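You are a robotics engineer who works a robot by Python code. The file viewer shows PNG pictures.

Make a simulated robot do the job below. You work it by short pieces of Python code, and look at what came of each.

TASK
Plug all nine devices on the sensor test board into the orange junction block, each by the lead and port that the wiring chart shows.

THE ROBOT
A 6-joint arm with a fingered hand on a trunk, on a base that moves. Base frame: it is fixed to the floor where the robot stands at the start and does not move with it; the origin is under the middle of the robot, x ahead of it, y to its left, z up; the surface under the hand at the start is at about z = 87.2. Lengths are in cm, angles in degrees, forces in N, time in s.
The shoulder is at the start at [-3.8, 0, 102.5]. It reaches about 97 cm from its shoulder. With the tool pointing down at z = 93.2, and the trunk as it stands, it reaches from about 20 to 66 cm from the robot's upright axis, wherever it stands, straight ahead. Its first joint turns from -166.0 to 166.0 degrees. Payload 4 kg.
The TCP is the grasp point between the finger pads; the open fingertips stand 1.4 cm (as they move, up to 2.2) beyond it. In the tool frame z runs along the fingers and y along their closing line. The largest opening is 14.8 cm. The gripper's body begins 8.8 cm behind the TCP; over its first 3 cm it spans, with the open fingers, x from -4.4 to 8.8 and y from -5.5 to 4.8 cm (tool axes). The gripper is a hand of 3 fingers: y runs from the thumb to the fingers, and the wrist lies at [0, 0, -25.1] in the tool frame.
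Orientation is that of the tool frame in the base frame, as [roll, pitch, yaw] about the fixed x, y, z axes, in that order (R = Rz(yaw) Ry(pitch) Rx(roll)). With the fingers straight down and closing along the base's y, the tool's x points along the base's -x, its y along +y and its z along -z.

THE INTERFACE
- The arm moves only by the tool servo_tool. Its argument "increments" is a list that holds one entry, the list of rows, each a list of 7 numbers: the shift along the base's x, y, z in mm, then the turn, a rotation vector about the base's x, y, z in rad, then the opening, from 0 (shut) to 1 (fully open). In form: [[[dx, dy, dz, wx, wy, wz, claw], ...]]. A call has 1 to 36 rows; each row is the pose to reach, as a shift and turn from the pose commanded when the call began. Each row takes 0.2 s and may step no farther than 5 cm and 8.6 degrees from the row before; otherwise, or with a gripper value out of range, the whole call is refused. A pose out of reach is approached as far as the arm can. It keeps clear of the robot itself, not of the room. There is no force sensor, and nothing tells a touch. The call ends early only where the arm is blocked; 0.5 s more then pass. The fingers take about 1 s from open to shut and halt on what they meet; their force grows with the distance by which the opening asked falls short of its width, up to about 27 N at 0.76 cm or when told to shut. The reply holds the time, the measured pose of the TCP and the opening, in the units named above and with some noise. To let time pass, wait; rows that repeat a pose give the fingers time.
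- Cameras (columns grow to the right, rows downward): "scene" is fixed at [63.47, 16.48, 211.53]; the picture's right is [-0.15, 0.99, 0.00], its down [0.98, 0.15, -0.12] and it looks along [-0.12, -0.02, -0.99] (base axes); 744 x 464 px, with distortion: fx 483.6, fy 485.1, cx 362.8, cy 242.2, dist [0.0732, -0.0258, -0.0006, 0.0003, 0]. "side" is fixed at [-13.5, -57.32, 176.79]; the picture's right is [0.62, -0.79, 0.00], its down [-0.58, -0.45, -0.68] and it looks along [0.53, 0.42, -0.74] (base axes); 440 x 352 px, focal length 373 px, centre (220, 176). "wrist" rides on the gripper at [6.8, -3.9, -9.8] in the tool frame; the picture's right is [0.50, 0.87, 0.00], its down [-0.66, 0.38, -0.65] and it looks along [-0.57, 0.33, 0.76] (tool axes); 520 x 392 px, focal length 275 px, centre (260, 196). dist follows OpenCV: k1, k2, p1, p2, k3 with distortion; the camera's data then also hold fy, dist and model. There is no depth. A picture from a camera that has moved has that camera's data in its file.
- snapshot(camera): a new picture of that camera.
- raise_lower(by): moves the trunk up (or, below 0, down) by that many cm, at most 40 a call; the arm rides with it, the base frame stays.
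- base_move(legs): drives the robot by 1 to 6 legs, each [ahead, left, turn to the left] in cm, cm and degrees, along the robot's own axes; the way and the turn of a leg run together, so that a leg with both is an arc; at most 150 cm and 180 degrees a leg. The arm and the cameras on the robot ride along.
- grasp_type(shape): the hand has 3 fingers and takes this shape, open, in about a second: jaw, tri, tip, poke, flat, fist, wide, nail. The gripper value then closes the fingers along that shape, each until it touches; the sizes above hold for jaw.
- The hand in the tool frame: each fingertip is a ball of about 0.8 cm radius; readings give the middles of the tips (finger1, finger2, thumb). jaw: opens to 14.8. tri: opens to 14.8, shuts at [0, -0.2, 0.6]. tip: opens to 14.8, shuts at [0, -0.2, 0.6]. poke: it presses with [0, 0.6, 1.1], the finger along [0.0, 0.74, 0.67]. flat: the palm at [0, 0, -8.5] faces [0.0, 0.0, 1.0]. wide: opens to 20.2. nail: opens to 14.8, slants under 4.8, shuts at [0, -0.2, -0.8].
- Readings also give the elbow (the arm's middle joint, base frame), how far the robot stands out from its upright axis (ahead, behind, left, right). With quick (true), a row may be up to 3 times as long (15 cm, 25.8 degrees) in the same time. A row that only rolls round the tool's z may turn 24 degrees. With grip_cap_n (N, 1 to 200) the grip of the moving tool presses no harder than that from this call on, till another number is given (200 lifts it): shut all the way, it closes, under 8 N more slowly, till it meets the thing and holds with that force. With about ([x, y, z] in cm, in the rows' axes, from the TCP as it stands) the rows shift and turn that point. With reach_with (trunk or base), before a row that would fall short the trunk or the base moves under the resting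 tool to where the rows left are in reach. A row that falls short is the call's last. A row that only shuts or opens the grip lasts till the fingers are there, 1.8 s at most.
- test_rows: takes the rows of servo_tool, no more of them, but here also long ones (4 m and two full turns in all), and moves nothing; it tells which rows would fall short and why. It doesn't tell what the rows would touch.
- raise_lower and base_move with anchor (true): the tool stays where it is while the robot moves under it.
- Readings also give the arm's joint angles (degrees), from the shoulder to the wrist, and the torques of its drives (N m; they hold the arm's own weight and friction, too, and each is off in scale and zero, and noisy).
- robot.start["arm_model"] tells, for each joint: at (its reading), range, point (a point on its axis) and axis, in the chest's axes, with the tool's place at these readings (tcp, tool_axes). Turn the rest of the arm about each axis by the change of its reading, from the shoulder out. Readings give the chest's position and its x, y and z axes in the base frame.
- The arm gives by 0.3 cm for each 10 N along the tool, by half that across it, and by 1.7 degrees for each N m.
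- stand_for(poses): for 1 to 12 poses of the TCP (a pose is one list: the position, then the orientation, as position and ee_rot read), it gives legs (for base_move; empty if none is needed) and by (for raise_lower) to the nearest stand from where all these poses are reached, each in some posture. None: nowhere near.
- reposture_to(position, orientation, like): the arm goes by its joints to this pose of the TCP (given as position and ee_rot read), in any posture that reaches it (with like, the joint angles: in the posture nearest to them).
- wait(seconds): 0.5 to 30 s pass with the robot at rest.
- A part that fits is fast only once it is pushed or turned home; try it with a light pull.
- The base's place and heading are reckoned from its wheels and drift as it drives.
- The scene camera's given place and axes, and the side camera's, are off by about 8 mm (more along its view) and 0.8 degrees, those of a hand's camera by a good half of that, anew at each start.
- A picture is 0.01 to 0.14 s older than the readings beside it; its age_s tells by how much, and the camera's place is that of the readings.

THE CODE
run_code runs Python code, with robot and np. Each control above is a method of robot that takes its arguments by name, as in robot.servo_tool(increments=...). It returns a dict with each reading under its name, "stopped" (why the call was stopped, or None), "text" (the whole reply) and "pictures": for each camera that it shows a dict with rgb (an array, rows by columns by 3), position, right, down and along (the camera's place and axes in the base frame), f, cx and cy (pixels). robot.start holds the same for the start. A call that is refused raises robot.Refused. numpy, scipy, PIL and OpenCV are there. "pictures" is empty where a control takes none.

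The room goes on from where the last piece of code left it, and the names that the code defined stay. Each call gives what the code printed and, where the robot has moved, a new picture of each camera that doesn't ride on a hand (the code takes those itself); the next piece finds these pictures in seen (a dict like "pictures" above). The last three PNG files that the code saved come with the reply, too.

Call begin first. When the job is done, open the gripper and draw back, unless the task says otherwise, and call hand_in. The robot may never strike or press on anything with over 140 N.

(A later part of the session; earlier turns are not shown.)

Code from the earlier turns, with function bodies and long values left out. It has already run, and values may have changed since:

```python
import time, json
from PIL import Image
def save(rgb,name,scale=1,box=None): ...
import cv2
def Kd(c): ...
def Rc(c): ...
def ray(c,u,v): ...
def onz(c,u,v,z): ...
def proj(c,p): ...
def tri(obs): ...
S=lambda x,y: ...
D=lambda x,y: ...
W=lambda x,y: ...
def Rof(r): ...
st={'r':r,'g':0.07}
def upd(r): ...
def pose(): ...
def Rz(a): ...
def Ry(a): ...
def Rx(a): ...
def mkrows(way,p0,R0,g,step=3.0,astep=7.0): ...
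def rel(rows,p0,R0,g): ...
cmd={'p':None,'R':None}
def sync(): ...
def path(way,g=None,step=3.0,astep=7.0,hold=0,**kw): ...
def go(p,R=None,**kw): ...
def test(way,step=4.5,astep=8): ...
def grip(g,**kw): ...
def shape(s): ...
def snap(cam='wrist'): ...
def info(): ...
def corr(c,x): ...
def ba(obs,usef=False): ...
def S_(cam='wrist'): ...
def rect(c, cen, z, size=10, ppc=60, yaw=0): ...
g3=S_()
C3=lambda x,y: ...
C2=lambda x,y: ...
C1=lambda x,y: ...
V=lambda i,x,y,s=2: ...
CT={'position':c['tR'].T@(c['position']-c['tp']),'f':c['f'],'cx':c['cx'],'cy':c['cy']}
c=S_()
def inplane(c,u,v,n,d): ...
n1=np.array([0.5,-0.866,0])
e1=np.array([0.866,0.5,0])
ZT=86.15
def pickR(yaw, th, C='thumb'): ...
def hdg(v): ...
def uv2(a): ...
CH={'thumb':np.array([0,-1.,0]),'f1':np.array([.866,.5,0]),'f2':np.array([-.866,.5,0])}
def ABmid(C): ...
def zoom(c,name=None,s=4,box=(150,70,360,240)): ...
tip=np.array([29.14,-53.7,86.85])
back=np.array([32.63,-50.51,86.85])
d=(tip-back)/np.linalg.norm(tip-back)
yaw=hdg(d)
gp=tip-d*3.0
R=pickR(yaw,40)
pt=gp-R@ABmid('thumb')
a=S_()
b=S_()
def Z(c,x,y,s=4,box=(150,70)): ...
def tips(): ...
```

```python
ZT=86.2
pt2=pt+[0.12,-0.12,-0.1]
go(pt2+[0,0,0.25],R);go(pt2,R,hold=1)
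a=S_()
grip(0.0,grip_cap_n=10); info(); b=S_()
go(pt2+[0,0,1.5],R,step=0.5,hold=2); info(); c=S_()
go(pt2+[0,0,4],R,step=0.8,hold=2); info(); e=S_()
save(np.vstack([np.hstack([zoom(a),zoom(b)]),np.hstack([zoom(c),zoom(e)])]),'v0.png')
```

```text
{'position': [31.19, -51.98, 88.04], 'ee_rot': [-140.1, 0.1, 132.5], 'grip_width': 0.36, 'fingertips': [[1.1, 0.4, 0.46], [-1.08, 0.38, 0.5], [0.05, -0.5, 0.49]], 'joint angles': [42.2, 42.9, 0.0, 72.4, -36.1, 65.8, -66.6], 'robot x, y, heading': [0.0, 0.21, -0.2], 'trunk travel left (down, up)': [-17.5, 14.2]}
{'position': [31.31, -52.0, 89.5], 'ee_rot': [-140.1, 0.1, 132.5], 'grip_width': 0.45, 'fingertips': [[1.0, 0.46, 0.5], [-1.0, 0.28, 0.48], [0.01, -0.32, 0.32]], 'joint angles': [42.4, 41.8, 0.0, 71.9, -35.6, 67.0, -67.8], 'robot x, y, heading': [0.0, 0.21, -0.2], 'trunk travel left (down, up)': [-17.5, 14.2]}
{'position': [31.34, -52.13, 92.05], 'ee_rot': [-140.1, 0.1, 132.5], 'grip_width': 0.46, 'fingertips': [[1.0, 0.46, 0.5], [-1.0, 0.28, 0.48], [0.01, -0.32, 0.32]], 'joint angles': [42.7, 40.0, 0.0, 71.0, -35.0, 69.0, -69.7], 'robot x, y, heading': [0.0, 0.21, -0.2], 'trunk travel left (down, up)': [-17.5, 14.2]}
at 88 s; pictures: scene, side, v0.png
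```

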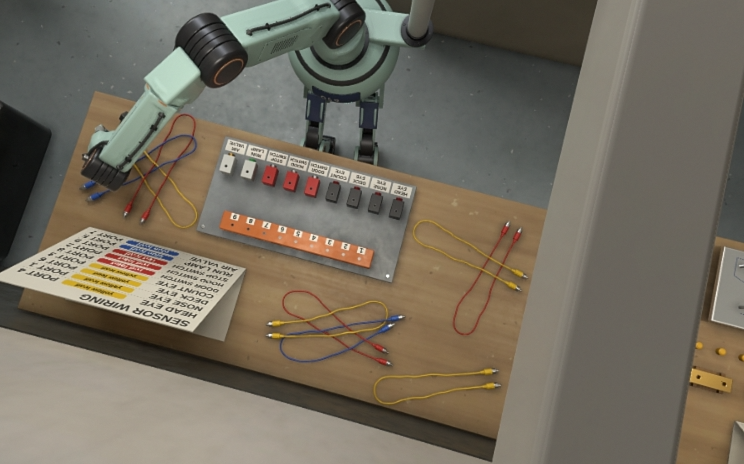

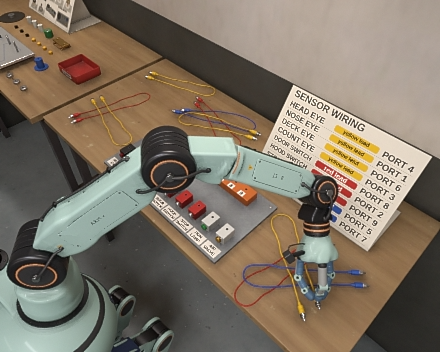

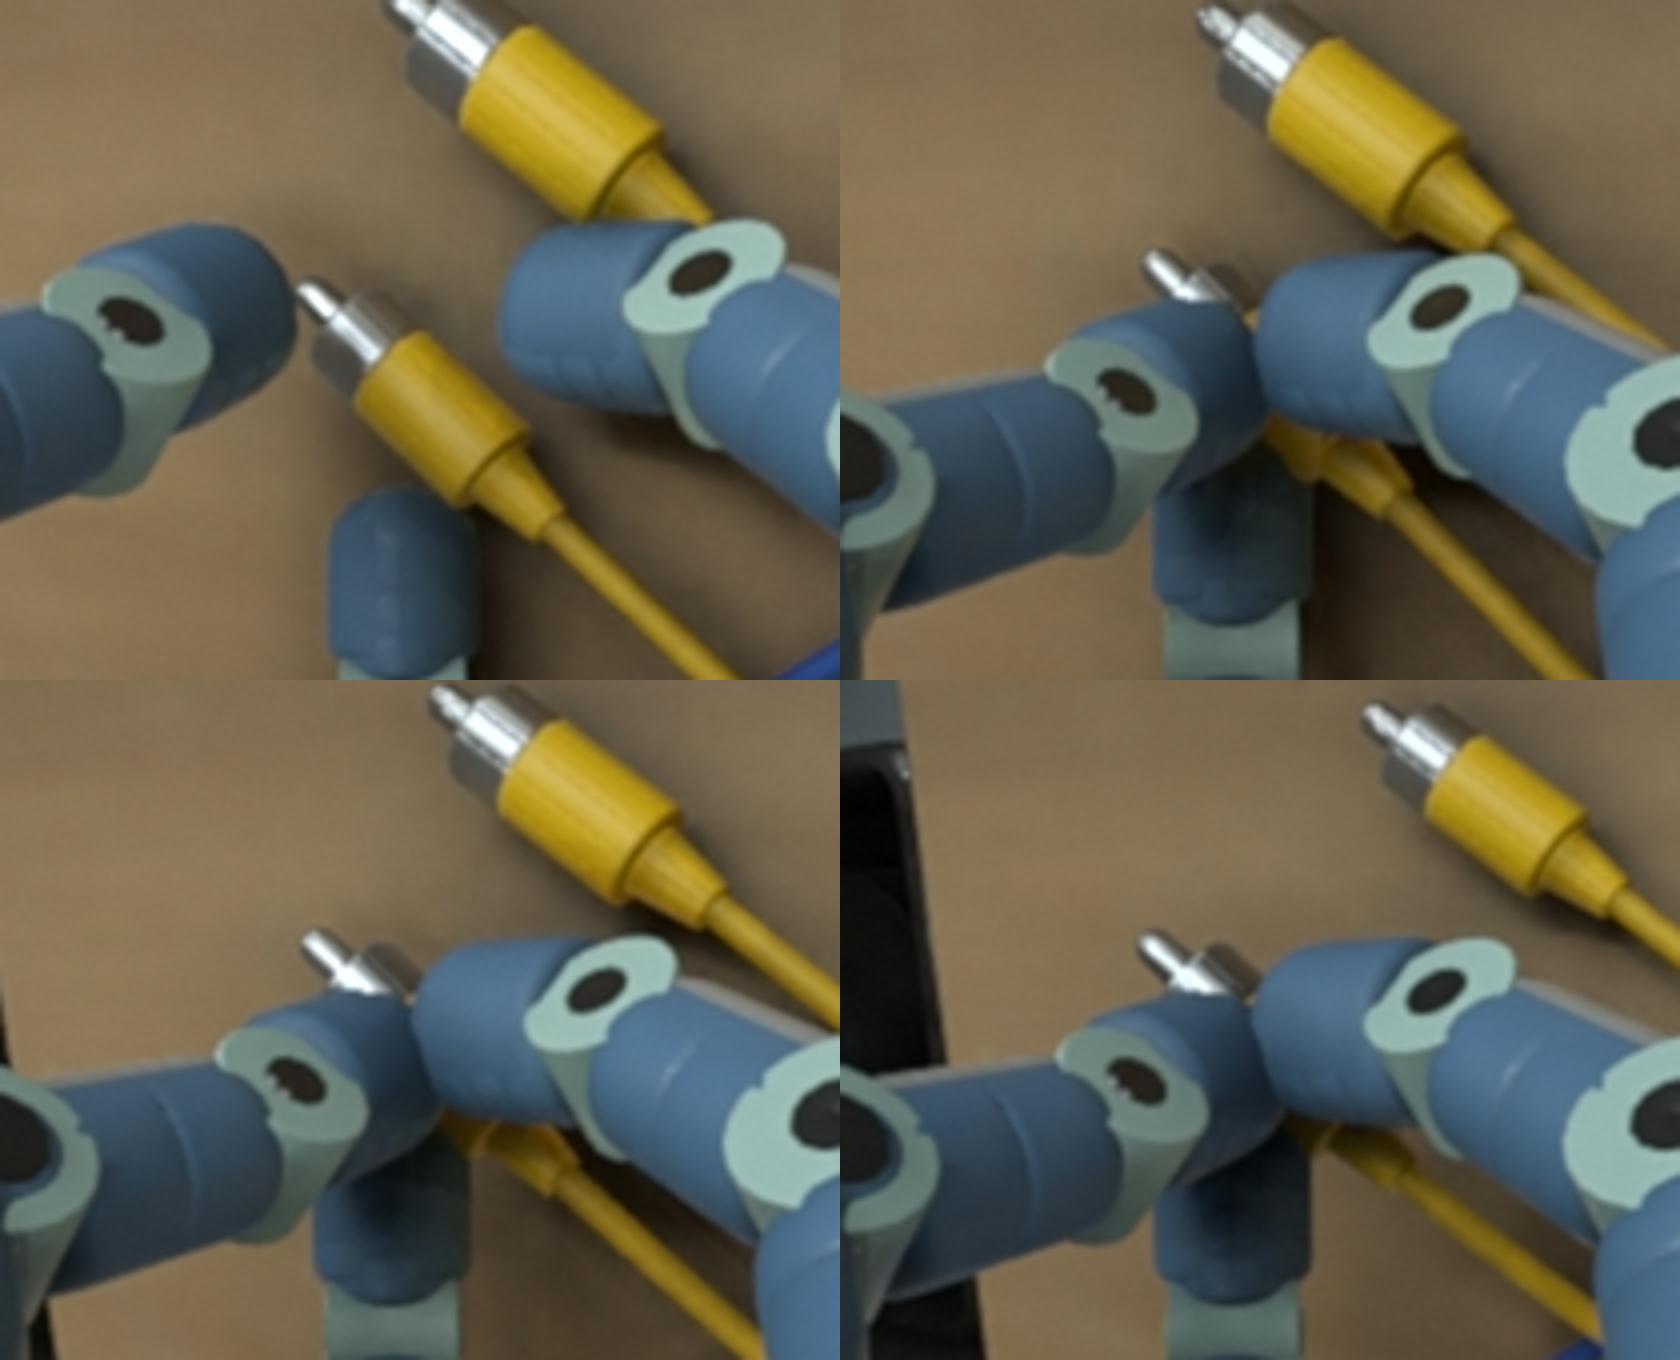

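```python
ex=np.array([1.,0,0])
for nm,(p1,p2) in dict(open=((299,287),(555,528)),closed=((1146-840,251),(1402-840,501)),lift=((303,253),(568,498))).items():
    A=inplane(*Z(CT,*p1),ex,0);B=inplane(*Z(CT,*p2),ex,0)
    print(nm,A,B,np.linalg.norm(A-B),np.degrees(np.arctan2(-(A-B)[1],(A-B)[2])))
s=S_('side'); save(s['rgb'],'v0.png',10,(280,250,350,325))
save(e['rgb'],'v1.png',2)
```

```text
open [ 0.   -1.53  2.25] [ 0.    2.23 -0.31] 4.554974737424253 55.740757484113516
closed [ 0.   -1.53  3.23] [0.  2.4 0.3] 4.900911006604407 53.29985040783756
lift [ 0.   -1.57  3.13] [0.   2.51 0.42] 4.8945572777031785 56.29020309828678
at 88 s; pictures: v0.png, v1.png
```

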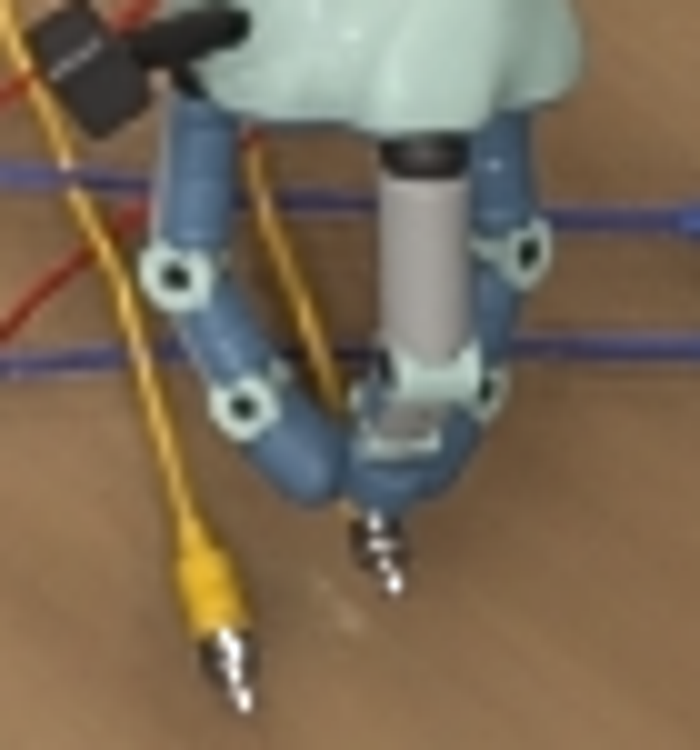

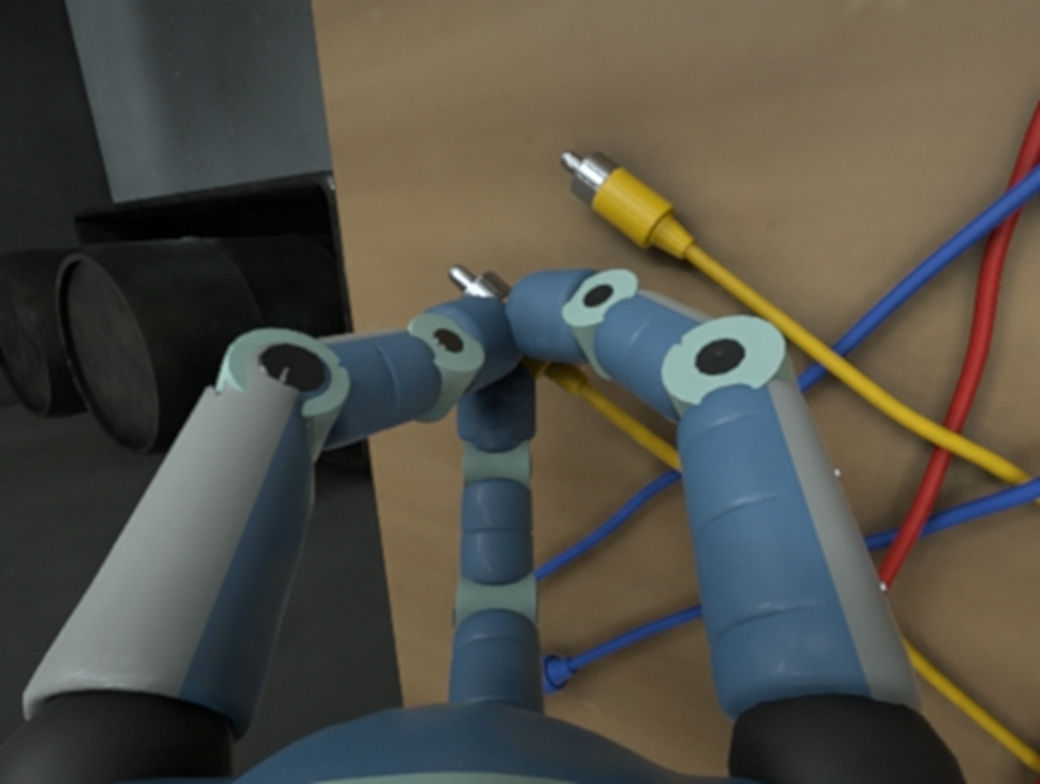

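```python
go(pt2+[0,0,1.2],R,step=0.8,hold=1); a=S_()
grip(0.0,grip_cap_n=18); upd(robot.wait(seconds=0.6)); info(); b=S_()
grip(0.0,grip_cap_n=200); upd(robot.wait(seconds=0.6)); info(); c=S_()
print(st['r']['text'])
save(np.hstack([zoom(a,s=3),zoom(b,s=3),zoom(c,s=3)]),'v0.png')
```

```text
{'position': [31.3, -52.0, 89.25], 'ee_rot': [-140.0, 0.1, 132.5], 'grip_width': 0.49, 'fingertips': [[1.03, 0.25, 0.54], [-1.0, 0.28, 0.48], [-0.02, -0.22, 0.33]], 'joint angles': [42.4, 42.0, 0.0, 72.2, -35.7, 66.7, -67.5], 'robot x, y, heading': [0.0, 0.21, -0.2], 'trunk travel left (down, up)': [-17.5, 14.2]}
{'position': [31.3, -52.0, 89.25], 'ee_rot': [-140.0, 0.1, 132.5], 'grip_width': 0.48, 'fingertips': [[1.06, 0.25, 0.54], [-0.94, 0.33, 0.5], [0.05, -0.17, 0.12]], 'joint angles': [42.4, 41.9, 0.0, 72.2, -35.7, 66.7, -67.5], 'robot x, y, heading': [0.0, 0.21, -0.2], 'trunk travel left (down, up)': [-17.5, 14.2]}
clock: 91.9
position: [31.3, -52.0, 89.25]
ee_rot: [-140.0, 0.1, 132.5]
grip_width: 0.48
shape: tip
fingertips: [[1.06, 0.25, 0.54], [-0.94, 0.33, 0.5], [0.05, -0.17, 0.12]]
joint angles: [42.4, 41.9, 0.0, 72.2, -35.7, 66.7, -67.5]
joint torques: [0.59, -29.42, 0.89, -3.26, -0.79, 0.17, -0.03]
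elbow: [21.06, -18.95, 123.56]
trunk travel left (down, up): [-17.5, 14.2]
robot x, y, heading: [0.0, 0.21, -0.2]
stands out: [49.3, 31.3, 35.3, 54.3]
chest position: [-6.82, -0.02, 103.16]
chest axes: [[0.9823, 0.0, -0.1875], [0.0, 1.0, 0.0], [0.1875, 0.0, 0.9823]]
at 92 s; pictures: scene, side, v0.png
```

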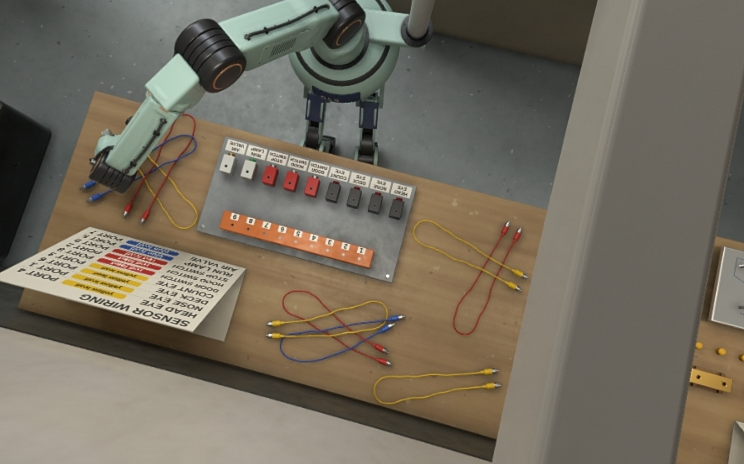

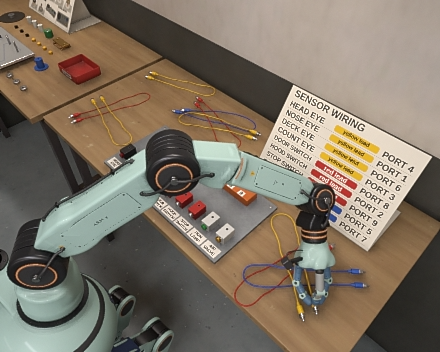

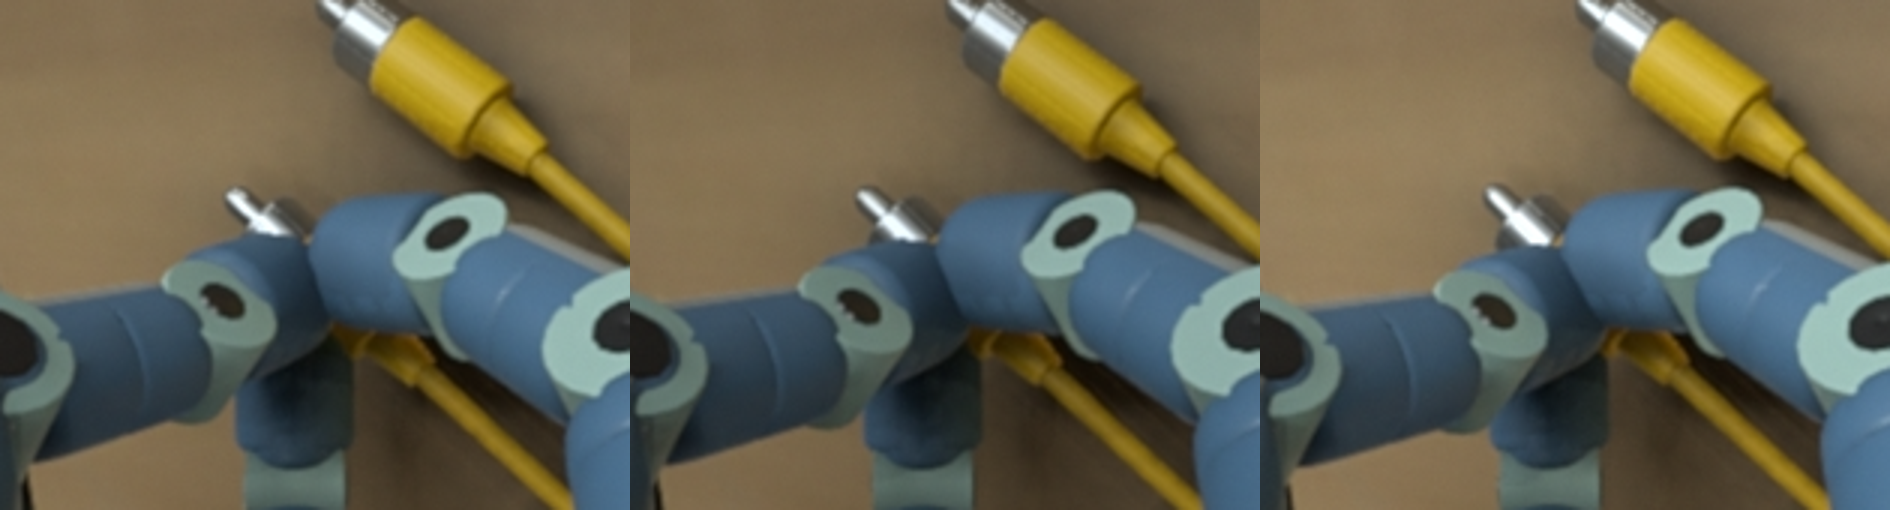

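```python
go(pt2+[0,0,0.2],R,step=0.5,hold=1)
grip(0.2)
go(pt2+[0,0,3],R,step=1)
go([31,-52,92],pickR(yaw,15),g=0.5,hold=3); upd(robot.wait(seconds=0.5)); a=S_()
go([31,-52,92],Rz(-60)@pickR(yaw,0),hold=3); upd(robot.wait(seconds=0.5)); b=S_()
save(np.hstack([rect(c,[30,-51.5],86.9,10,70) for c in (a,b)]),'v1.png')
```

```text
at 100 s; pictures: scene, side, v1.png
```

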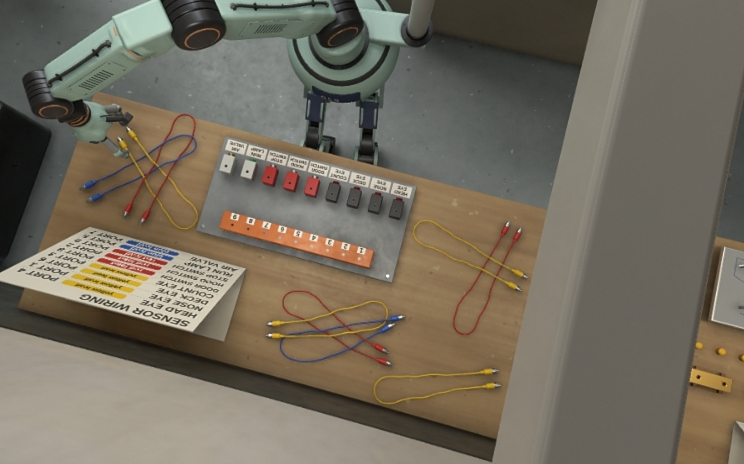

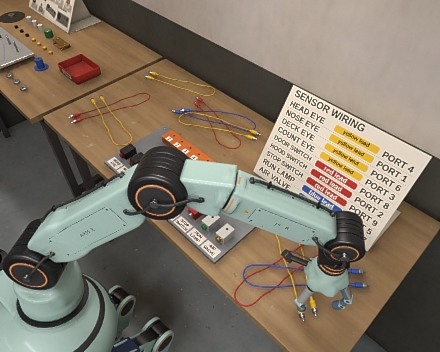

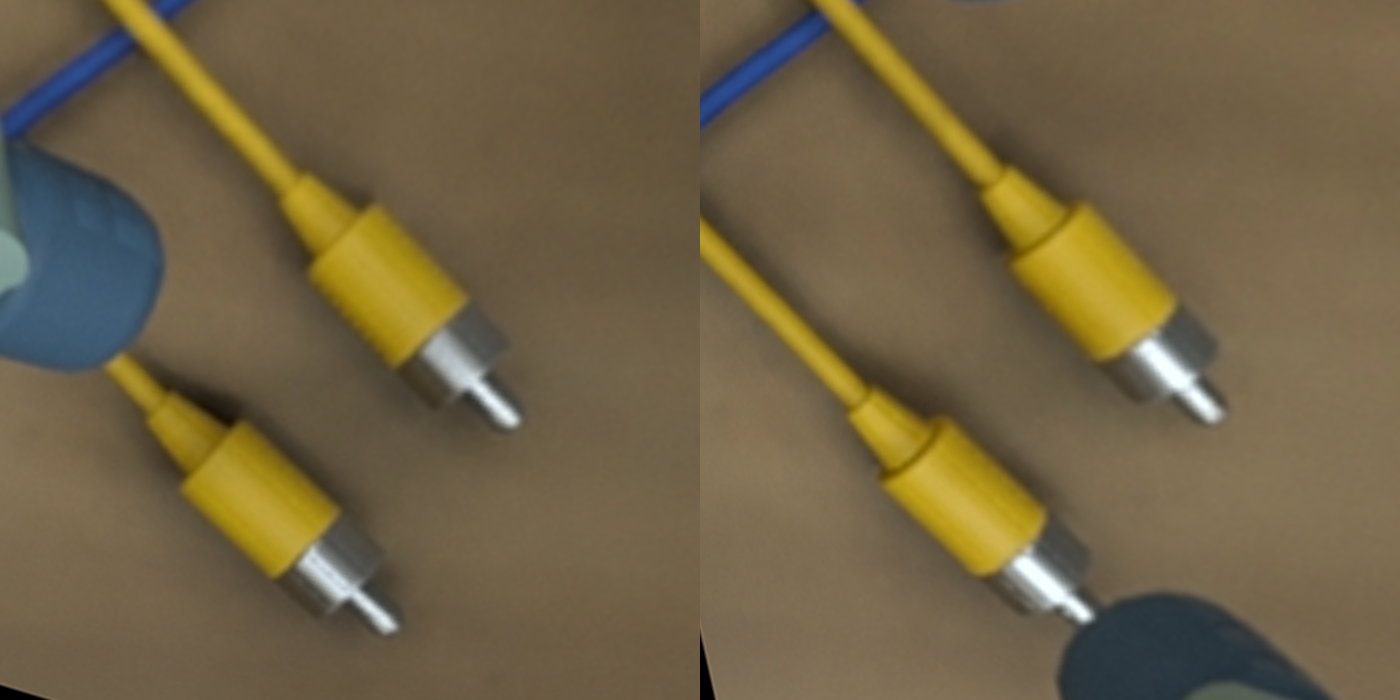

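```python
from scipy.ndimage import map_coordinates, gaussian_filter
from scipy.optimize import minimize
SEG=[(0.15,0.8,0.21,0.21),(0.8,1.72,0.66,0.66),(1.72,3.72,0.7,0.7),(3.72,4.76,0.5,0.31),(4.76,5.5,0.2,0.2)]
def prad(s):
    r=np.zeros_like(s)
    for a,b,r0,r1 in SEG:
        m=(s>=a)&(s<b); r[m]=r0+(r1-r0)*(s[m]-a)/(b-a)
    return r
def pj(c,Q):
    if 'dist' in c: return proj(c,Q)
    q=(Q-c['position'])@Rc(c); return q[...,:2]/q[...,2:]*c['f']+[c['cx'],c['cy']]
def plug_edges(c,tip,d,vis=None):
    # d: unit direction in which the pin points. returns uv, normals, visibility, part
    a=-d;v=tip+2*a-c['position'];v/=np.linalg.norm(v)
    n=np.cross(a,v);n/=np.linalg.norm(n);m=np.cross(a,n)
    Pq=[];T=[];part=[]
    for k,(s0,s1,r0,r1) in enumerate(SEG):
        t=np.linspace(0.1,0.9,int((s1-s0)/0.1))[:,None]
        for sg in (1,-1):
            Pq.append(tip+a*(s0+(s1-s0)*t)+sg*n*(r0+(r1-r0)*t));T.append(np.tile(a*(s1-s0)+sg*n*(r1-r0),(len(t),1)));part+=[k]*len(t)
    for k,s,r in [(1,0.8,0.66),(2,1.72,0.7),(2,3.72,0.7),(3,4.76,0.31)]:
        ps=np.linspace(0,2*np.pi,int(r*50),endpoint=False)[:,None]
        Pq.append(tip+a*s+r*(n*np.cos(ps)+m*np.sin(ps)));T.append(-n*np.sin(ps)+m*np.cos(ps));part+=[k]*len(ps)
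    w_=np.cross(v,n);w_*=np.sign(w_@d)
    ps=np.linspace(-1.3,1.3,9)[:,None]
    Pq.append(tip+a*0.2+0.2*(w_*np.cos(ps)+n*np.sin(ps)));T.append(-w_*np.sin(ps)+n*np.cos(ps));part+=[0]*9
    Pq=np.vstack(Pq);T=np.vstack(T)
    uv=pj(c,Pq);t=pj(c,Pq+0.01*T)-uv;t/=np.linalg.norm(t,axis=1)[:,None]+1e-9
    if vis is None:
        dv=c['position']-Pq;dv/=np.linalg.norm(dv,axis=1)[:,None]
        Q=Pq[:,None]+dv[:,None]*np.linspace(0.05,2.5,40)[None,:,None]-tip
        s=Q@a;rr=np.linalg.norm(Q-s[...,None]*a,axis=-1)
        vis=~(rr<prad(s)-0.03).any(1)
    return uv,np.c_[-t[:,1],t[:,0]],vis,np.array(part)
def fmask(c):
    h=cv2.cvtColor(cv2.GaussianBlur(np.ascontiguousarray(c['rgb']),(3,3),0),cv2.COLOR_RGB2HSV).astype(float)
    m=((h[...,0]>97)&(h[...,0]<109)&(h[...,1]>75))|((h[...,0]>62)&(h[...,0]<=97)&(h[...,1]>25)&(h[...,1]<110))
    m=cv2.morphologyEx(m.astype(np.uint8),cv2.MORPH_OPEN,np.ones((4,4),np.uint8))
    return cv2.dilate(m,np.ones((5,5),np.uint8))>0
def grads(c,sig):
    I=np.sqrt(c['rgb'].astype(float))*16
    L=I.mean(2);I=np.dstack([L*0.6,(I[...,0]-I[...,1])*1.0,(I[...,1]-I[...,2])*1.0])
    return np.dstack([gaussian_filter(I[...,k],sig,order=o)*sig for k in range(3) for o in ((0,1),(1,0))]).astype(np.float32)
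def samp(G,uv):
    x=np.clip(uv[:,0],0,G.shape[1]-1.001);y=np.clip(uv[:,1],0,G.shape[0]-1.001)
    i=x.astype(int);j=y.astype(int);fx=(x-i)[:,None];fy=(y-j)[:,None]
    return G[j,i]*(1-fx)*(1-fy)+G[j,i+1]*fx*(1-fy)+G[j+1,i]*(1-fx)*fy+G[j+1,i+1]*fx*fy
def escore(c,G,M,tip,d,vis):
    uv,n,_,part=plug_edges(c,tip,d,vis)
    g=samp(G,uv[vis]).reshape(-1,3,2);e=np.linalg.norm((g*n[vis][:,None]).sum(2),axis=1)
    return np.sum(np.tanh(e/12)*M[vis])/max(1,M[vis].sum())
def fitplug(cams,fun,x0,sc_,starts=None,sigs=(2.0,0.9),prior=None):
    x=np.array(x0,float);sc_=np.array(sc_,float);FM=[fmask(c) for c in cams]
    for it,sig in enumerate(sigs):
        Gs=[grads(c,sig) for c in cams];vs=[];Ms=[]
        for c,fm in zip(cams,FM):
            uv,n,vis,part=plug_edges(c,*fun(x));vs.append(vis)
            ok=(uv[:,0]>1)&(uv[:,1]>1)&(uv[:,0]<fm.shape[1]-2)&(uv[:,1]<fm.shape[0]-2)
            Ms.append(ok*(samp(fm[...,None].astype(float),uv)[:,0]<0.5)*np.where(part==4,0.5,1.0))
        f=lambda z:-sum(escore(c,G,M,*fun(z),v) for c,G,M,v in zip(cams,Gs,Ms,vs))/len(cams)+(prior(z) if prior else 0)
        if it==0 and starts is not None:
            cand=sorted([x+s for s in starts],key=f)[:3]
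        else: cand=[x]
        rs=[minimize(f,z,method='Nelder-Mead',options=dict(initial_simplex=np.vstack([z,z+np.diag(sc_*(1 if it==0 else .4))]),xatol=0.004,fatol=1e-4,maxfev=250)) for z in cand]
        b=min(rs,key=lambda r:r.fun);x=b.x
    return x,-b.fun
def overlay(c,tip,d,s=5,half=65,extra=()):
    uv,n,vis,part=plug_edges(c,tip,d);ce=np.round(pj(c,tip-2*d)).astype(int)
    box=(ce[0]-half,ce[1]-half,ce[0]+half,ce[1]+half);im=zoom(c,None,s,box)
    for u in uv[vis]: cv2.circle(im,tuple(np.round((u-box[:2]+.5)*s-.5).astype(int).tolist()),1,(0,255,0),-1)
    for q in extra: cv2.drawMarker(im,tuple(np.round((pj(c,np.array(q))-box[:2]+.5)*s-.5).astype(int).tolist()),(255,0,255),cv2.MARKER_CROSS,10,1)
    return im
def dirv(yaw,pitch=0): return uv2(yaw)*np.cos(np.radians(pitch))+[0,0,np.sin(np.radians(pitch))]
def fit_table(cams,mid,yaw,z=None,free=False,rng=0.9):
    z=ZT+0.7 if z is None else z
    if free: fun=lambda x:(np.array([x[0],x[1],x[3]])+2.7*dirv(x[2]*20,x[4]*20),dirv(x[2]*20,x[4]*20))
    else: fun=lambda x:(np.array([x[0],x[1],z])+2.7*uv2(x[2]*20),uv2(x[2]*20))
    x0=[mid[0],mid[1],yaw/20]+([z,0] if free else [])
    g=np.arange(-rng,rng+.01,0.3)
    starts=[np.array([i,j,k]+([0,0] if free else [])) for i in g for j in g for k in (-.5,0,.5)] if rng>0 else None
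    x,s=fitplug(cams,fun,x0,[0.15]*len(x0),starts)
    return *fun(x),s
t0=time.time()
ims=[]
for c in (a,b):
    tp,dd,s=fit_table([c],[30.9,-52],-135);print(tp,hdg(dd),s);ims.append(overlay(c,tp,dd))
tp,dd,s=fit_table([a,b],tp-2.7*dd,hdg(dd),free=True,rng=0);print(tp,dd,hdg(dd),s,time.time()-t0)
save(np.hstack(ims),'v0.png')
```

```text
[ 28.94 -53.87  86.9 ] -136.59583057358816 0.6239859728902495
[ 29.05 -53.85  86.9 ] -137.18409840351748 0.6662410457919379
[ 29.01 -54.06  86.53] [-0.75 -0.65  0.1 ] -139.29391067546243 0.6716591739387714 2.5477304458618164
at 100 s; pictures: v0.png
```

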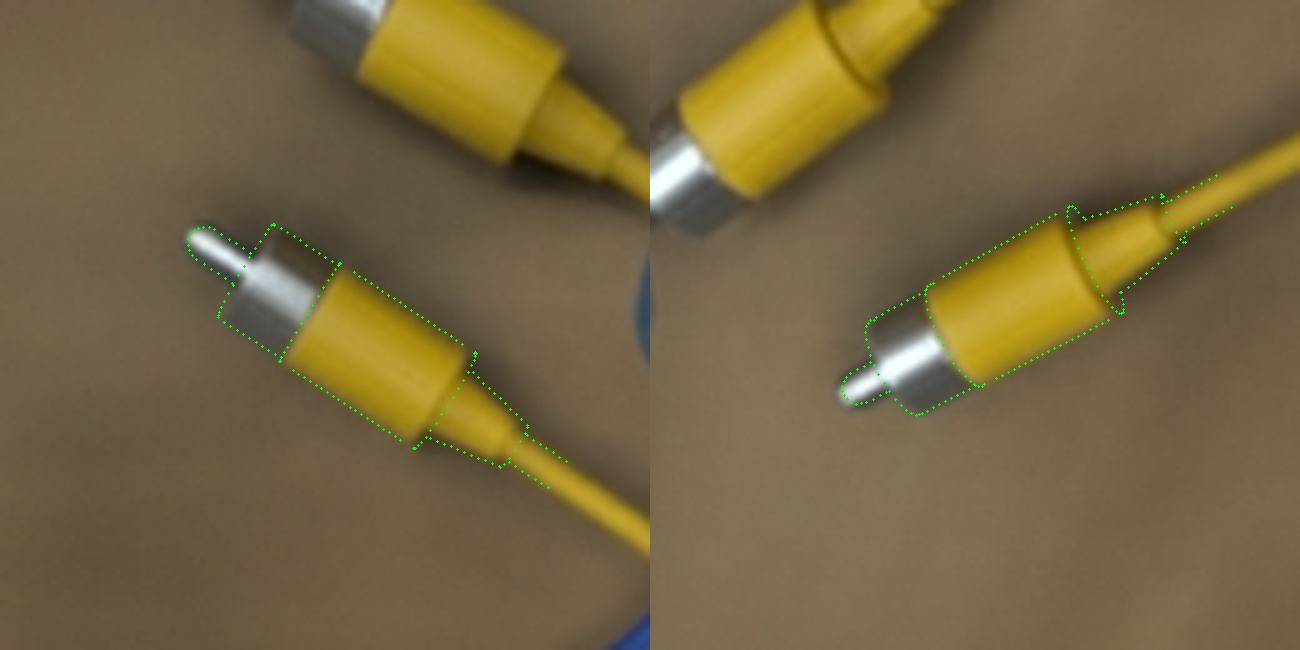

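```python
import inspect
DIM=np.array([0.8,1.7,3.62,4.62,0.2,0.65,0.68,0.47,0.3,0.18])
def setdim(D):
    global SEG,RIMS
    SEG=[(0.15,D[0],D[4],D[4]),(D[0],D[1],D[5],D[5]),(D[1],D[2],D[6],D[6]),(D[2],D[3],D[7],D[8]),(D[3],D[3]+0.6,D[9],D[9])]
    RIMS=[(1,D[0],D[5],32),(2,D[1],D[6],34),(2,D[2],D[6],34),(3,D[3],D[8],14)]
NS=[6,9,18,10,5]
def plug_edges(c,tip,d,vis=None):
    a=-d;v=tip+2*a-c['position'];v/=np.linalg.norm(v)
    n=np.cross(a,v);n/=np.linalg.norm(n);m=np.cross(a,n)
    Pq=[];T=[];part=[]
    for k,(s0,s1,r0,r1) in enumerate(SEG):
        t=np.linspace(0.1,0.9,NS[k])[:,None]
        for sg in (1,-1):
            Pq.append(tip+a*(s0+(s1-s0)*t)+sg*n*(r0+(r1-r0)*t));T.append(np.tile(a*(s1-s0)+sg*n*(r1-r0),(len(t),1)));part+=[k]*len(t)
    for k,s,r,N in RIMS:
        ps=np.linspace(0,2*np.pi,N,endpoint=False)[:,None]+0.05
        Pq.append(tip+a*s+r*(n*np.cos(ps)+m*np.sin(ps)));T.append(-n*np.sin(ps)+m*np.cos(ps));part+=[k]*len(ps)
    w_=np.cross(v,n);w_*=np.sign(w_@d)
    ps=np.linspace(-1.3,1.3,9)[:,None]
    Pq.append(tip+a*0.2+0.2*(w_*np.cos(ps)+n*np.sin(ps)));T.append(-w_*np.sin(ps)+n*np.cos(ps));part+=[0]*9
    Pq=np.vstack(Pq);T=np.vstack(T)
    uv=pj(c,Pq);t=pj(c,Pq+0.01*T)-uv;t/=np.linalg.norm(t,axis=1)[:,None]+1e-9
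    if vis is None:
        dv=c['position']-Pq;dv/=np.linalg.norm(dv,axis=1)[:,None]
        Q=Pq[:,None]+dv[:,None]*np.linspace(0.05,2.5,40)[None,:,None]-tip
        s=Q@a;rr=np.linalg.norm(Q-s[...,None]*a,axis=-1)
        vis=~(rr<prad(s)-0.03).any(1)
    return uv,np.c_[-t[:,1],t[:,0]],vis,np.array(part)
setdim(DIM)
data=[]
for c,mid in [(a,[30.9,-52]),(b,[30.9,-52]),(a,[28,-50]),(b,[28,-50]),(g3,[31,-52]),(g3,[28,-50])]:
    tp,dd,s=fit_table([c],mid,-135);print(tp,hdg(dd),s);data.append((c,tp,dd))
for rep in range(2):
    pre=[(c,grads(c,0.8),tp,dd,plug_edges(c,tp,dd)[2]) for c,tp,dd in data]
    def f(D):
        setdim(D);return -sum(escore(c,G,np.ones(len(v)),tp-dd*D[10],dd,v) for c,G,tp,dd,v in pre)
    z=np.r_[DIM,0]
    s=minimize(f,z,method='Nelder-Mead',options=dict(initial_simplex=np.vstack([z,z+np.eye(11)*0.03]),maxfev=700));DIM=s.x[:10];setdim(DIM);print(s.x,s.fun)
    data=[(c,*fit_table([c],tp-2.7*dd,hdg(dd),rng=0)[:2]) for c,tp,dd in data]
for c,tp,dd in data: print(tp,hdg(dd))
save(np.hstack([overlay(*d_,s=4) for d_ in data[:3]]),'v0.png')
```

```text
[ 28.97 -53.82  86.9 ] -136.78979881449004 0.6675048216649858
[ 29.04 -53.85  86.9 ] -137.0751309040999 0.7017117822604327
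[ 26.05 -52.12  86.9 ] -133.22348803743736 0.6414661411464604
[ 26.1  -52.13  86.9 ] -133.70494722498532 0.6971584552799306
[ 29.21 -53.69  86.9 ] -136.15522402651575 0.672484433540525
[ 26.19 -51.73  86.9 ] -134.58415286873273 0.6719058991729653
[0.84 1.75 3.57 4.6  0.11 0.68 0.62 0.44 0.27 0.2  0.01] -4.228758231482279
[0.84 1.75 3.57 4.6  0.11 0.67 0.62 0.43 0.27 0.2  0.  ] -4.246886421864816
[ 28.95 -53.83  86.9 ] -136.93346745797473
[ 29.05 -53.84  86.9 ] -137.11481408447185
[ 26.03 -52.11  86.9 ] -133.47563912687298
[ 26.12 -52.12  86.9 ] -133.42978104778365
[ 29.22 -53.69  86.9 ] -136.05605457325774
[ 26.2  -51.71  86.9 ] -134.73252202353407
at 100 s; pictures: v0.png
```

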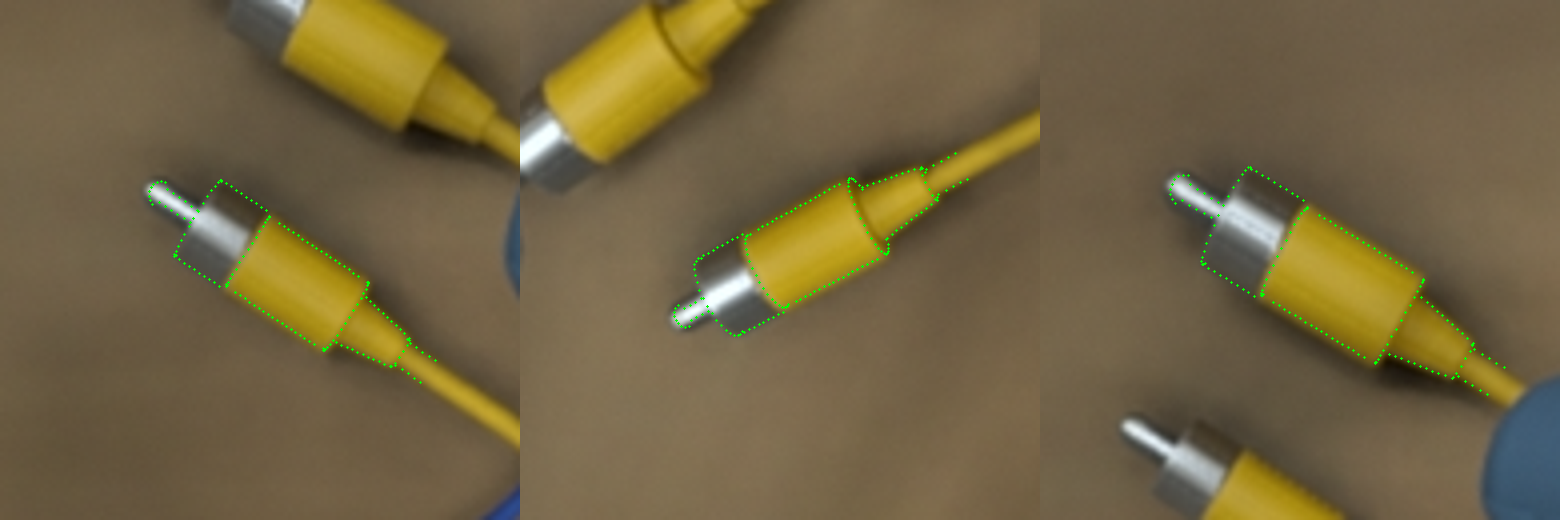

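```python
DIM=np.array([0.88,1.79,3.61,4.64,0.2,0.655,0.635,0.44,0.28,0.19]);setdim(DIM)
def fit_table(cams,mid,yaw,z=None,free=False,rng=0.9):
    z=ZT+0.65 if z is None else z
    if free: fun=lambda x:(np.array([x[0],x[1],x[3]])+2.7*dirv(x[2]*20,x[4]*20),dirv(x[2]*20,x[4]*20))
    else: fun=lambda x:(np.array([x[0],x[1],z])+2.7*uv2(x[2]*20),uv2(x[2]*20))
    x0=[mid[0],mid[1],yaw/20]+([z,0] if free else [])
    g=np.arange(-rng,rng+.01,0.3)
    starts=[np.array([i,j,k]+([0,0] if free else [])) for i in g for j in g for k in (-.5,0,.5)] if rng>0 else None
    x,s=fitplug(cams,fun,x0,[0.15]*len(x0),starts)
    return *fun(x),s
tp,dd,s=fit_table([a,b],[30.9,-52],-137)
TH=50
R=pickR(hdg(dd),TH)
def pickpose(tp,dd,R,C='thumb',sback=2.85):
    gp=tp-dd*sback; gp[2]=tp[2]+0.15
    return gp-R@(-0.6*CH[C]+[0,0,0.55])
pt=pickpose(tp,dd,R)
go(pt+[0,0,4],R,g=0.19)
go(pt+[0,0,1.5],R,hold=3); a1=S_()
tp2,dd2,s=fit_table([a1],tp-2.7*dd,hdg(dd),rng=0.3);print(tp,hdg(dd),tp2,hdg(dd2),s)
print(pose()[0]-cmd['p'],tips())
save(overlay(a1,tp2,dd2),'v0.png')
```

```text
[ 29.   -53.89  86.85] -136.71991600971518 [ 29.29 -53.56  86.85] -136.21245522642545 0.7098770408434113
[ 0.08 -0.09  0.08] [[ 30.01 -50.43  88.24]
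 [ 32.7  -53.19  88.2 ]
 [ 29.85 -53.29  90.7 ]]
at 104 s; pictures: scene, side, v0.png
```

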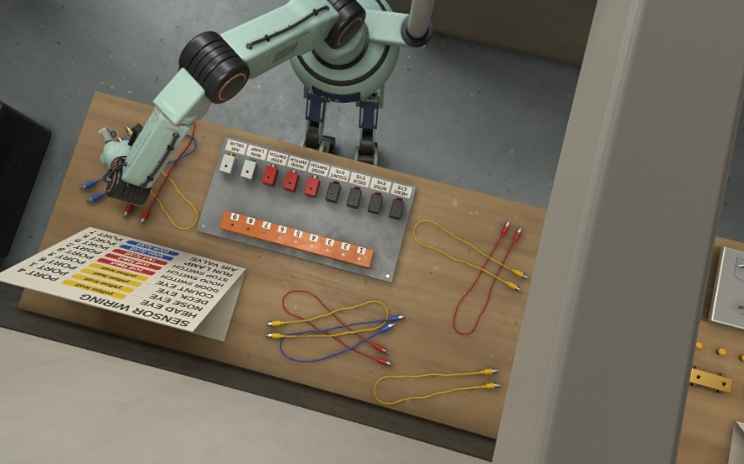

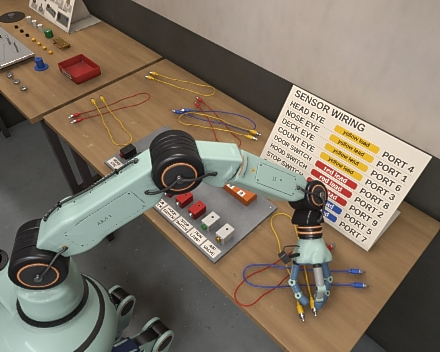

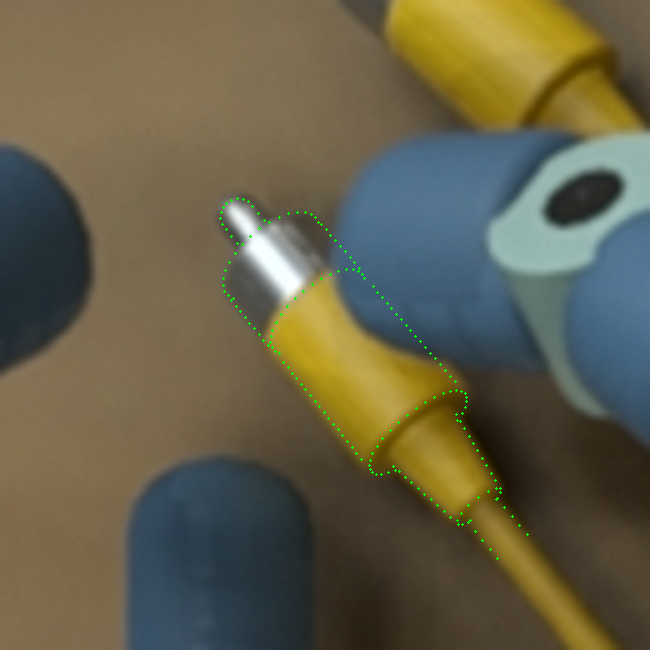

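```python
pt=pickpose(tp2,dd2,R)
go(pt+[0,0,0.35],R,step=0.6,hold=1); info(); a=S_()
go(pt+[0,0,0.1],R,g=0.10,hold=2,grip_cap_n=10); info(); b=S_()
go(pt+[0,0,-0.1],R,g=0.0,hold=4); info(); c=S_()
go(pt+[0,0,1.5],R,step=0.5,hold=2); info(); e=S_()
grip(0.0,grip_cap_n=200); upd(robot.wait(seconds=0.6)); info(); h=S_()
save(np.vstack([np.hstack([zoom(i,s=3) for i in (a,b,c)]),np.hstack([zoom(i,s=3) for i in (e,h,h)])]),'v0.png')
```

```text
{'position': [31.59, -51.46, 88.13], 'ee_rot': [-129.9, -0.1, 133.2], 'grip_width': 2.79, 'fingertips': [[1.94, 1.03, 0.57], [-1.91, 1.1, 0.54], [-0.03, -2.19, 0.58]], 'joint angles': [38.6, 45.1, 0.0, 72.7, -45.9, 70.4, -59.1], 'robot x, y, heading': [0.0, 0.21, -0.2], 'trunk travel left (down, up)': [-17.5, 14.2]}
{'position': [31.44, -51.46, 87.87], 'ee_rot': [-129.9, -0.1, 133.2], 'grip_width': 1.81, 'fingertips': [[1.26, 0.45, 0.39], [-1.16, 0.38, 0.31], [0.05, -0.98, 0.18]], 'joint angles': [38.5, 45.3, 0.0, 72.7, -45.9, 70.2, -58.9], 'robot x, y, heading': [0.0, 0.21, -0.2], 'trunk travel left (down, up)': [-17.5, 14.2]}
{'position': [31.46, -51.51, 87.69], 'ee_rot': [-129.9, -0.1, 133.2], 'grip_width': 1.42, 'fingertips': [[1.15, 0.3, 0.41], [-1.1, 0.4, 0.43], [0.01, -0.66, 0.25]], 'joint angles': [38.6, 45.3, 0.0, 72.9, -46.0, 70.0, -58.7], 'robot x, y, heading': [0.0, 0.21, -0.2], 'trunk travel left (down, up)': [-17.5, 14.2]}
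{'position': [31.47, -51.64, 89.3], 'ee_rot': [-129.9, -0.1, 133.2], 'grip_width': 1.21, 'fingertips': [[1.15, 0.3, 0.41], [-1.06, 0.22, 0.56], [0.01, -0.66, 0.25]], 'joint angles': [38.8, 44.0, 0.0, 72.6, -45.7, 71.0, -60.1], 'robot x, y, heading': [0.0, 0.21, -0.2], 'trunk travel left (down, up)': [-17.5, 14.2]}
{'position': [31.47, -51.64, 89.29], 'ee_rot': [-129.9, -0.1, 133.2], 'grip_width': 1.1, 'fingertips': [[1.08, 0.0, 0.34], [-1.0, 0.11, 0.42], [-0.01, -0.28, -0.01]], 'joint angles': [38.8, 44.1, 0.0, 72.6, -45.7, 71.0, -60.0], 'robot x, y, heading': [0.0, 0.21, -0.2], 'trunk travel left (down, up)': [-17.5, 14.2]}
at 110 s; pictures: scene, side, v0.png
```

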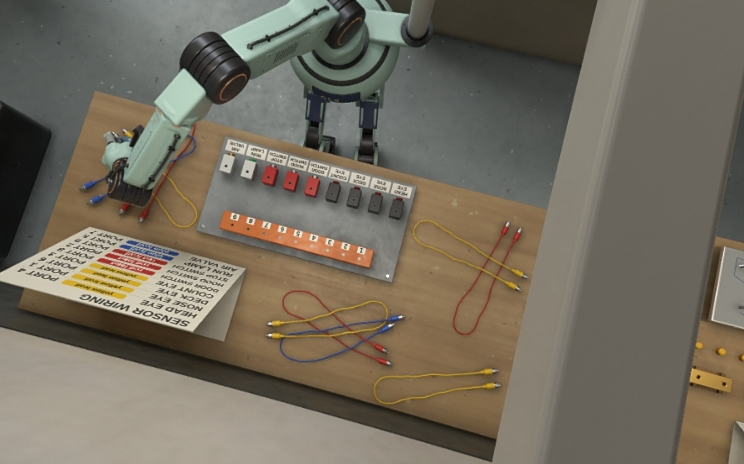

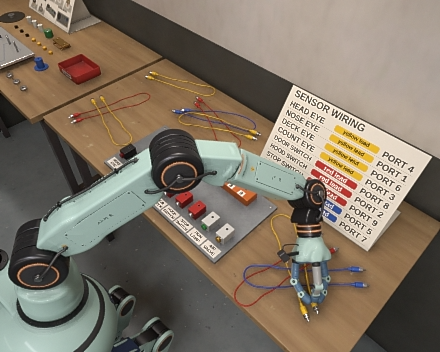

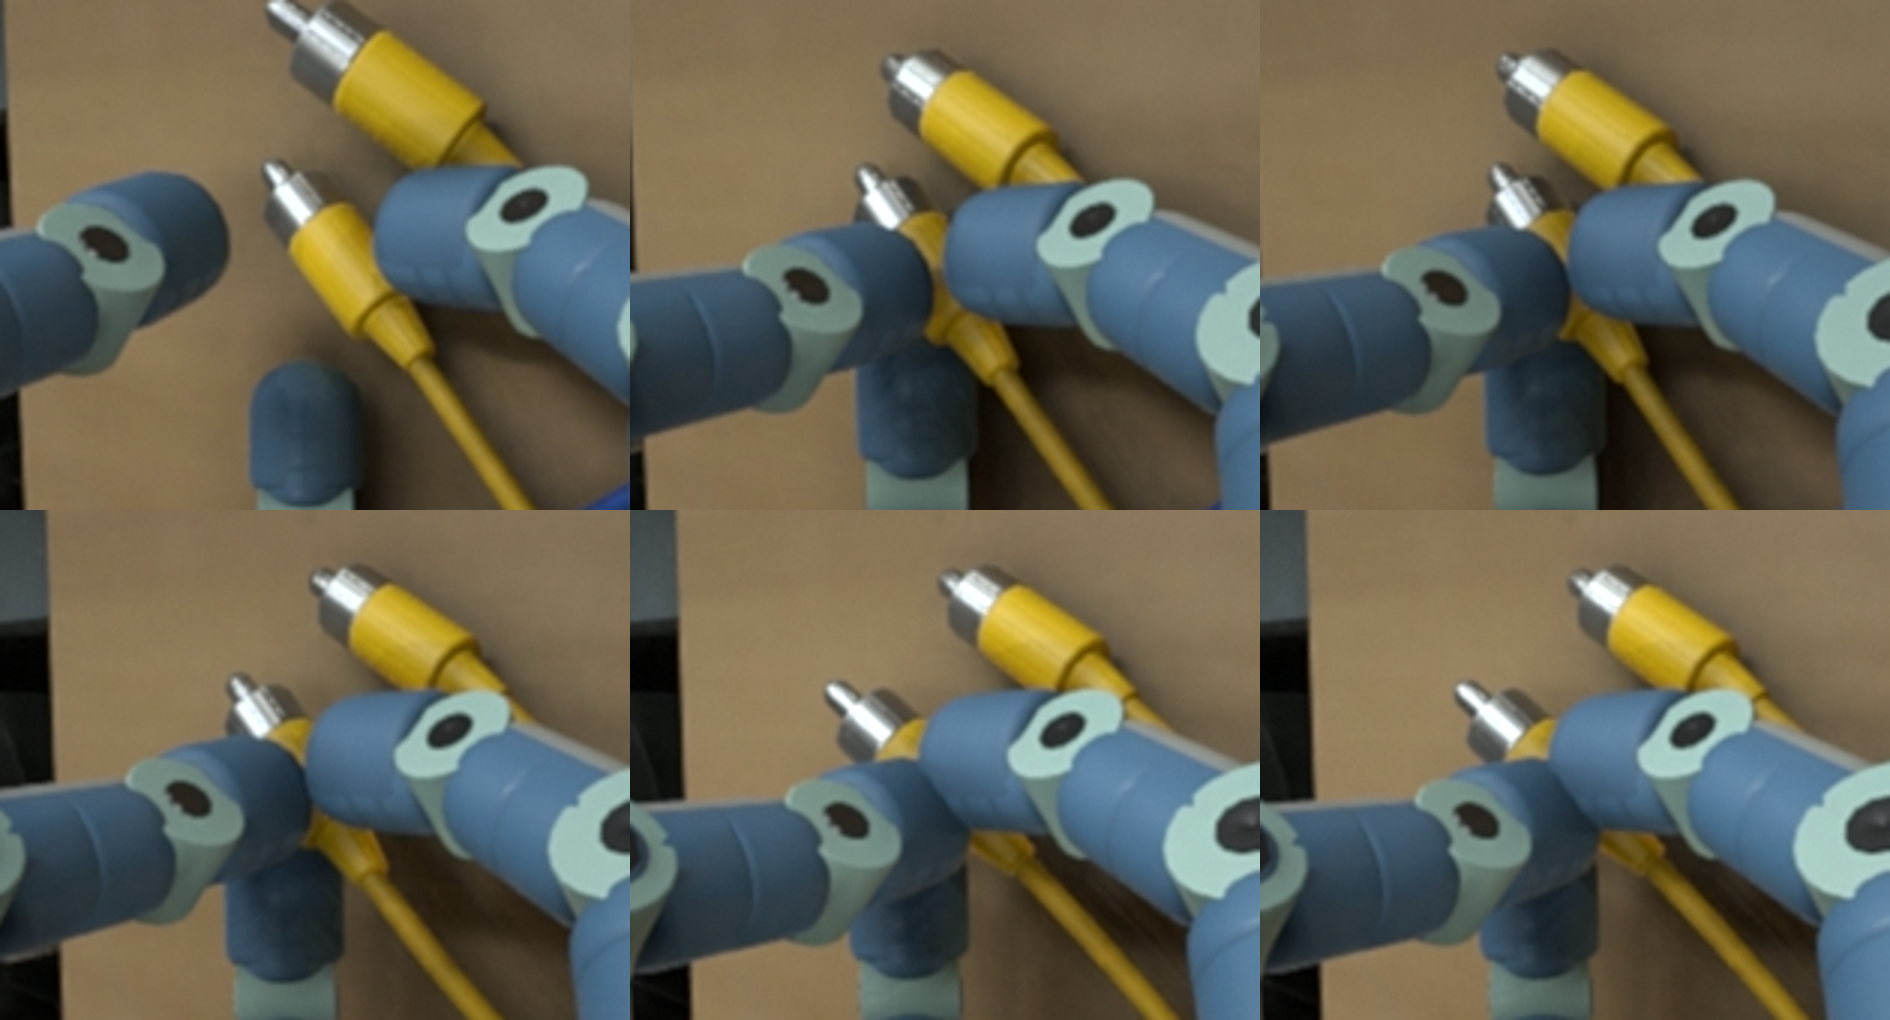

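```python
def tcam(c):
    k=dict(CT);k['rgb']=c['rgb'];return k
def fit_hand(c,x0,xfix=0.0,free=False,wide=True,C='thumb'):
    # x0: tip offset toward C, tip z, angle/20 ; lateral axis L
    k=tcam(c);ch=CH[C];L=np.cross([0,0,1.],ch);zz=np.array([0,0,1.])
    def fun(x):
        ph=np.radians(x[2]*20);d=ch*np.sin(ph)+zz*np.cos(ph);l=xfix
        if free:
            d=d+L*np.radians(x[4]*20);d/=np.linalg.norm(d);l=x[3]
        return ch*x[0]+zz*x[1]+L*l,d
    x0=list(x0)+([xfix,0] if free and len(x0)==3 else [])
    g=np.arange(-0.75,0.76,0.25)
    starts=[np.array([i,j,k_]+([0,0] if free else [])) for i in g for j in g for k_ in (-.8,-.4,0,.4,.8)] if wide else None
    x,s=fitplug([k],fun,x0,[0.12]*len(x0),starts,sigs=(1.5,0.8))
    return x,*fun(x),s
ims=[]
for nm,cc in dict(a=a,c=c,e=e,h=h).items():
    x,tp,dd,s=fit_hand(cc,[1.2,3,2.2]);print(nm,x,x[2]*20,s,'axis z at y=0.3:',tp[2]-(0.3-tp[1])/np.tan(np.radians(x[2]*20)))
    ims.append(overlay(tcam(cc),tp,dd,s=4,half=55))
    x,tp,dd,s=fit_hand(cc,x,free=True,wide=False);print('   free',x,x[2]*20,x[4]*20,s)
save(np.hstack(ims),'v0.png')
```

```text
a [0.19 4.03 1.86] 37.10374448096063 0.5944124054460292 axis z at y=0.3: 3.382992731863048
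   free [-0.21  3.83  0.98 -0.09 -0.53] 19.634768575785092 -10.65515033433001 0.7247213103156166
c [0.68 3.47 1.46] 29.126141308063424 0.5848213407164682 axis z at y=0.3: 1.707444510222703
   free [ 0.43  3.28  0.95 -0.06 -0.34] 19.048416762760418 -6.8268623554390695 0.6903314731148814
e [1.1  3.04 1.9 ] 38.099874321277014 0.4970107146721975 axis z at y=0.3: 1.258630309054918
   free [ 0.54  4.78  1.62 -1.04 -0.2 ] 32.39019840858825 -4.057686322738882 0.6201350529187637
h [0.93 3.82 2.04] 40.81072646790682 0.4844517933105592 axis z at y=0.3: 2.4042767776916474
   free [ 0.57  5.41  2.12 -1.21 -0.15] 42.34710791711006 -3.081348161370963 0.6019866425558371
at 110 s; pictures: v0.png
```

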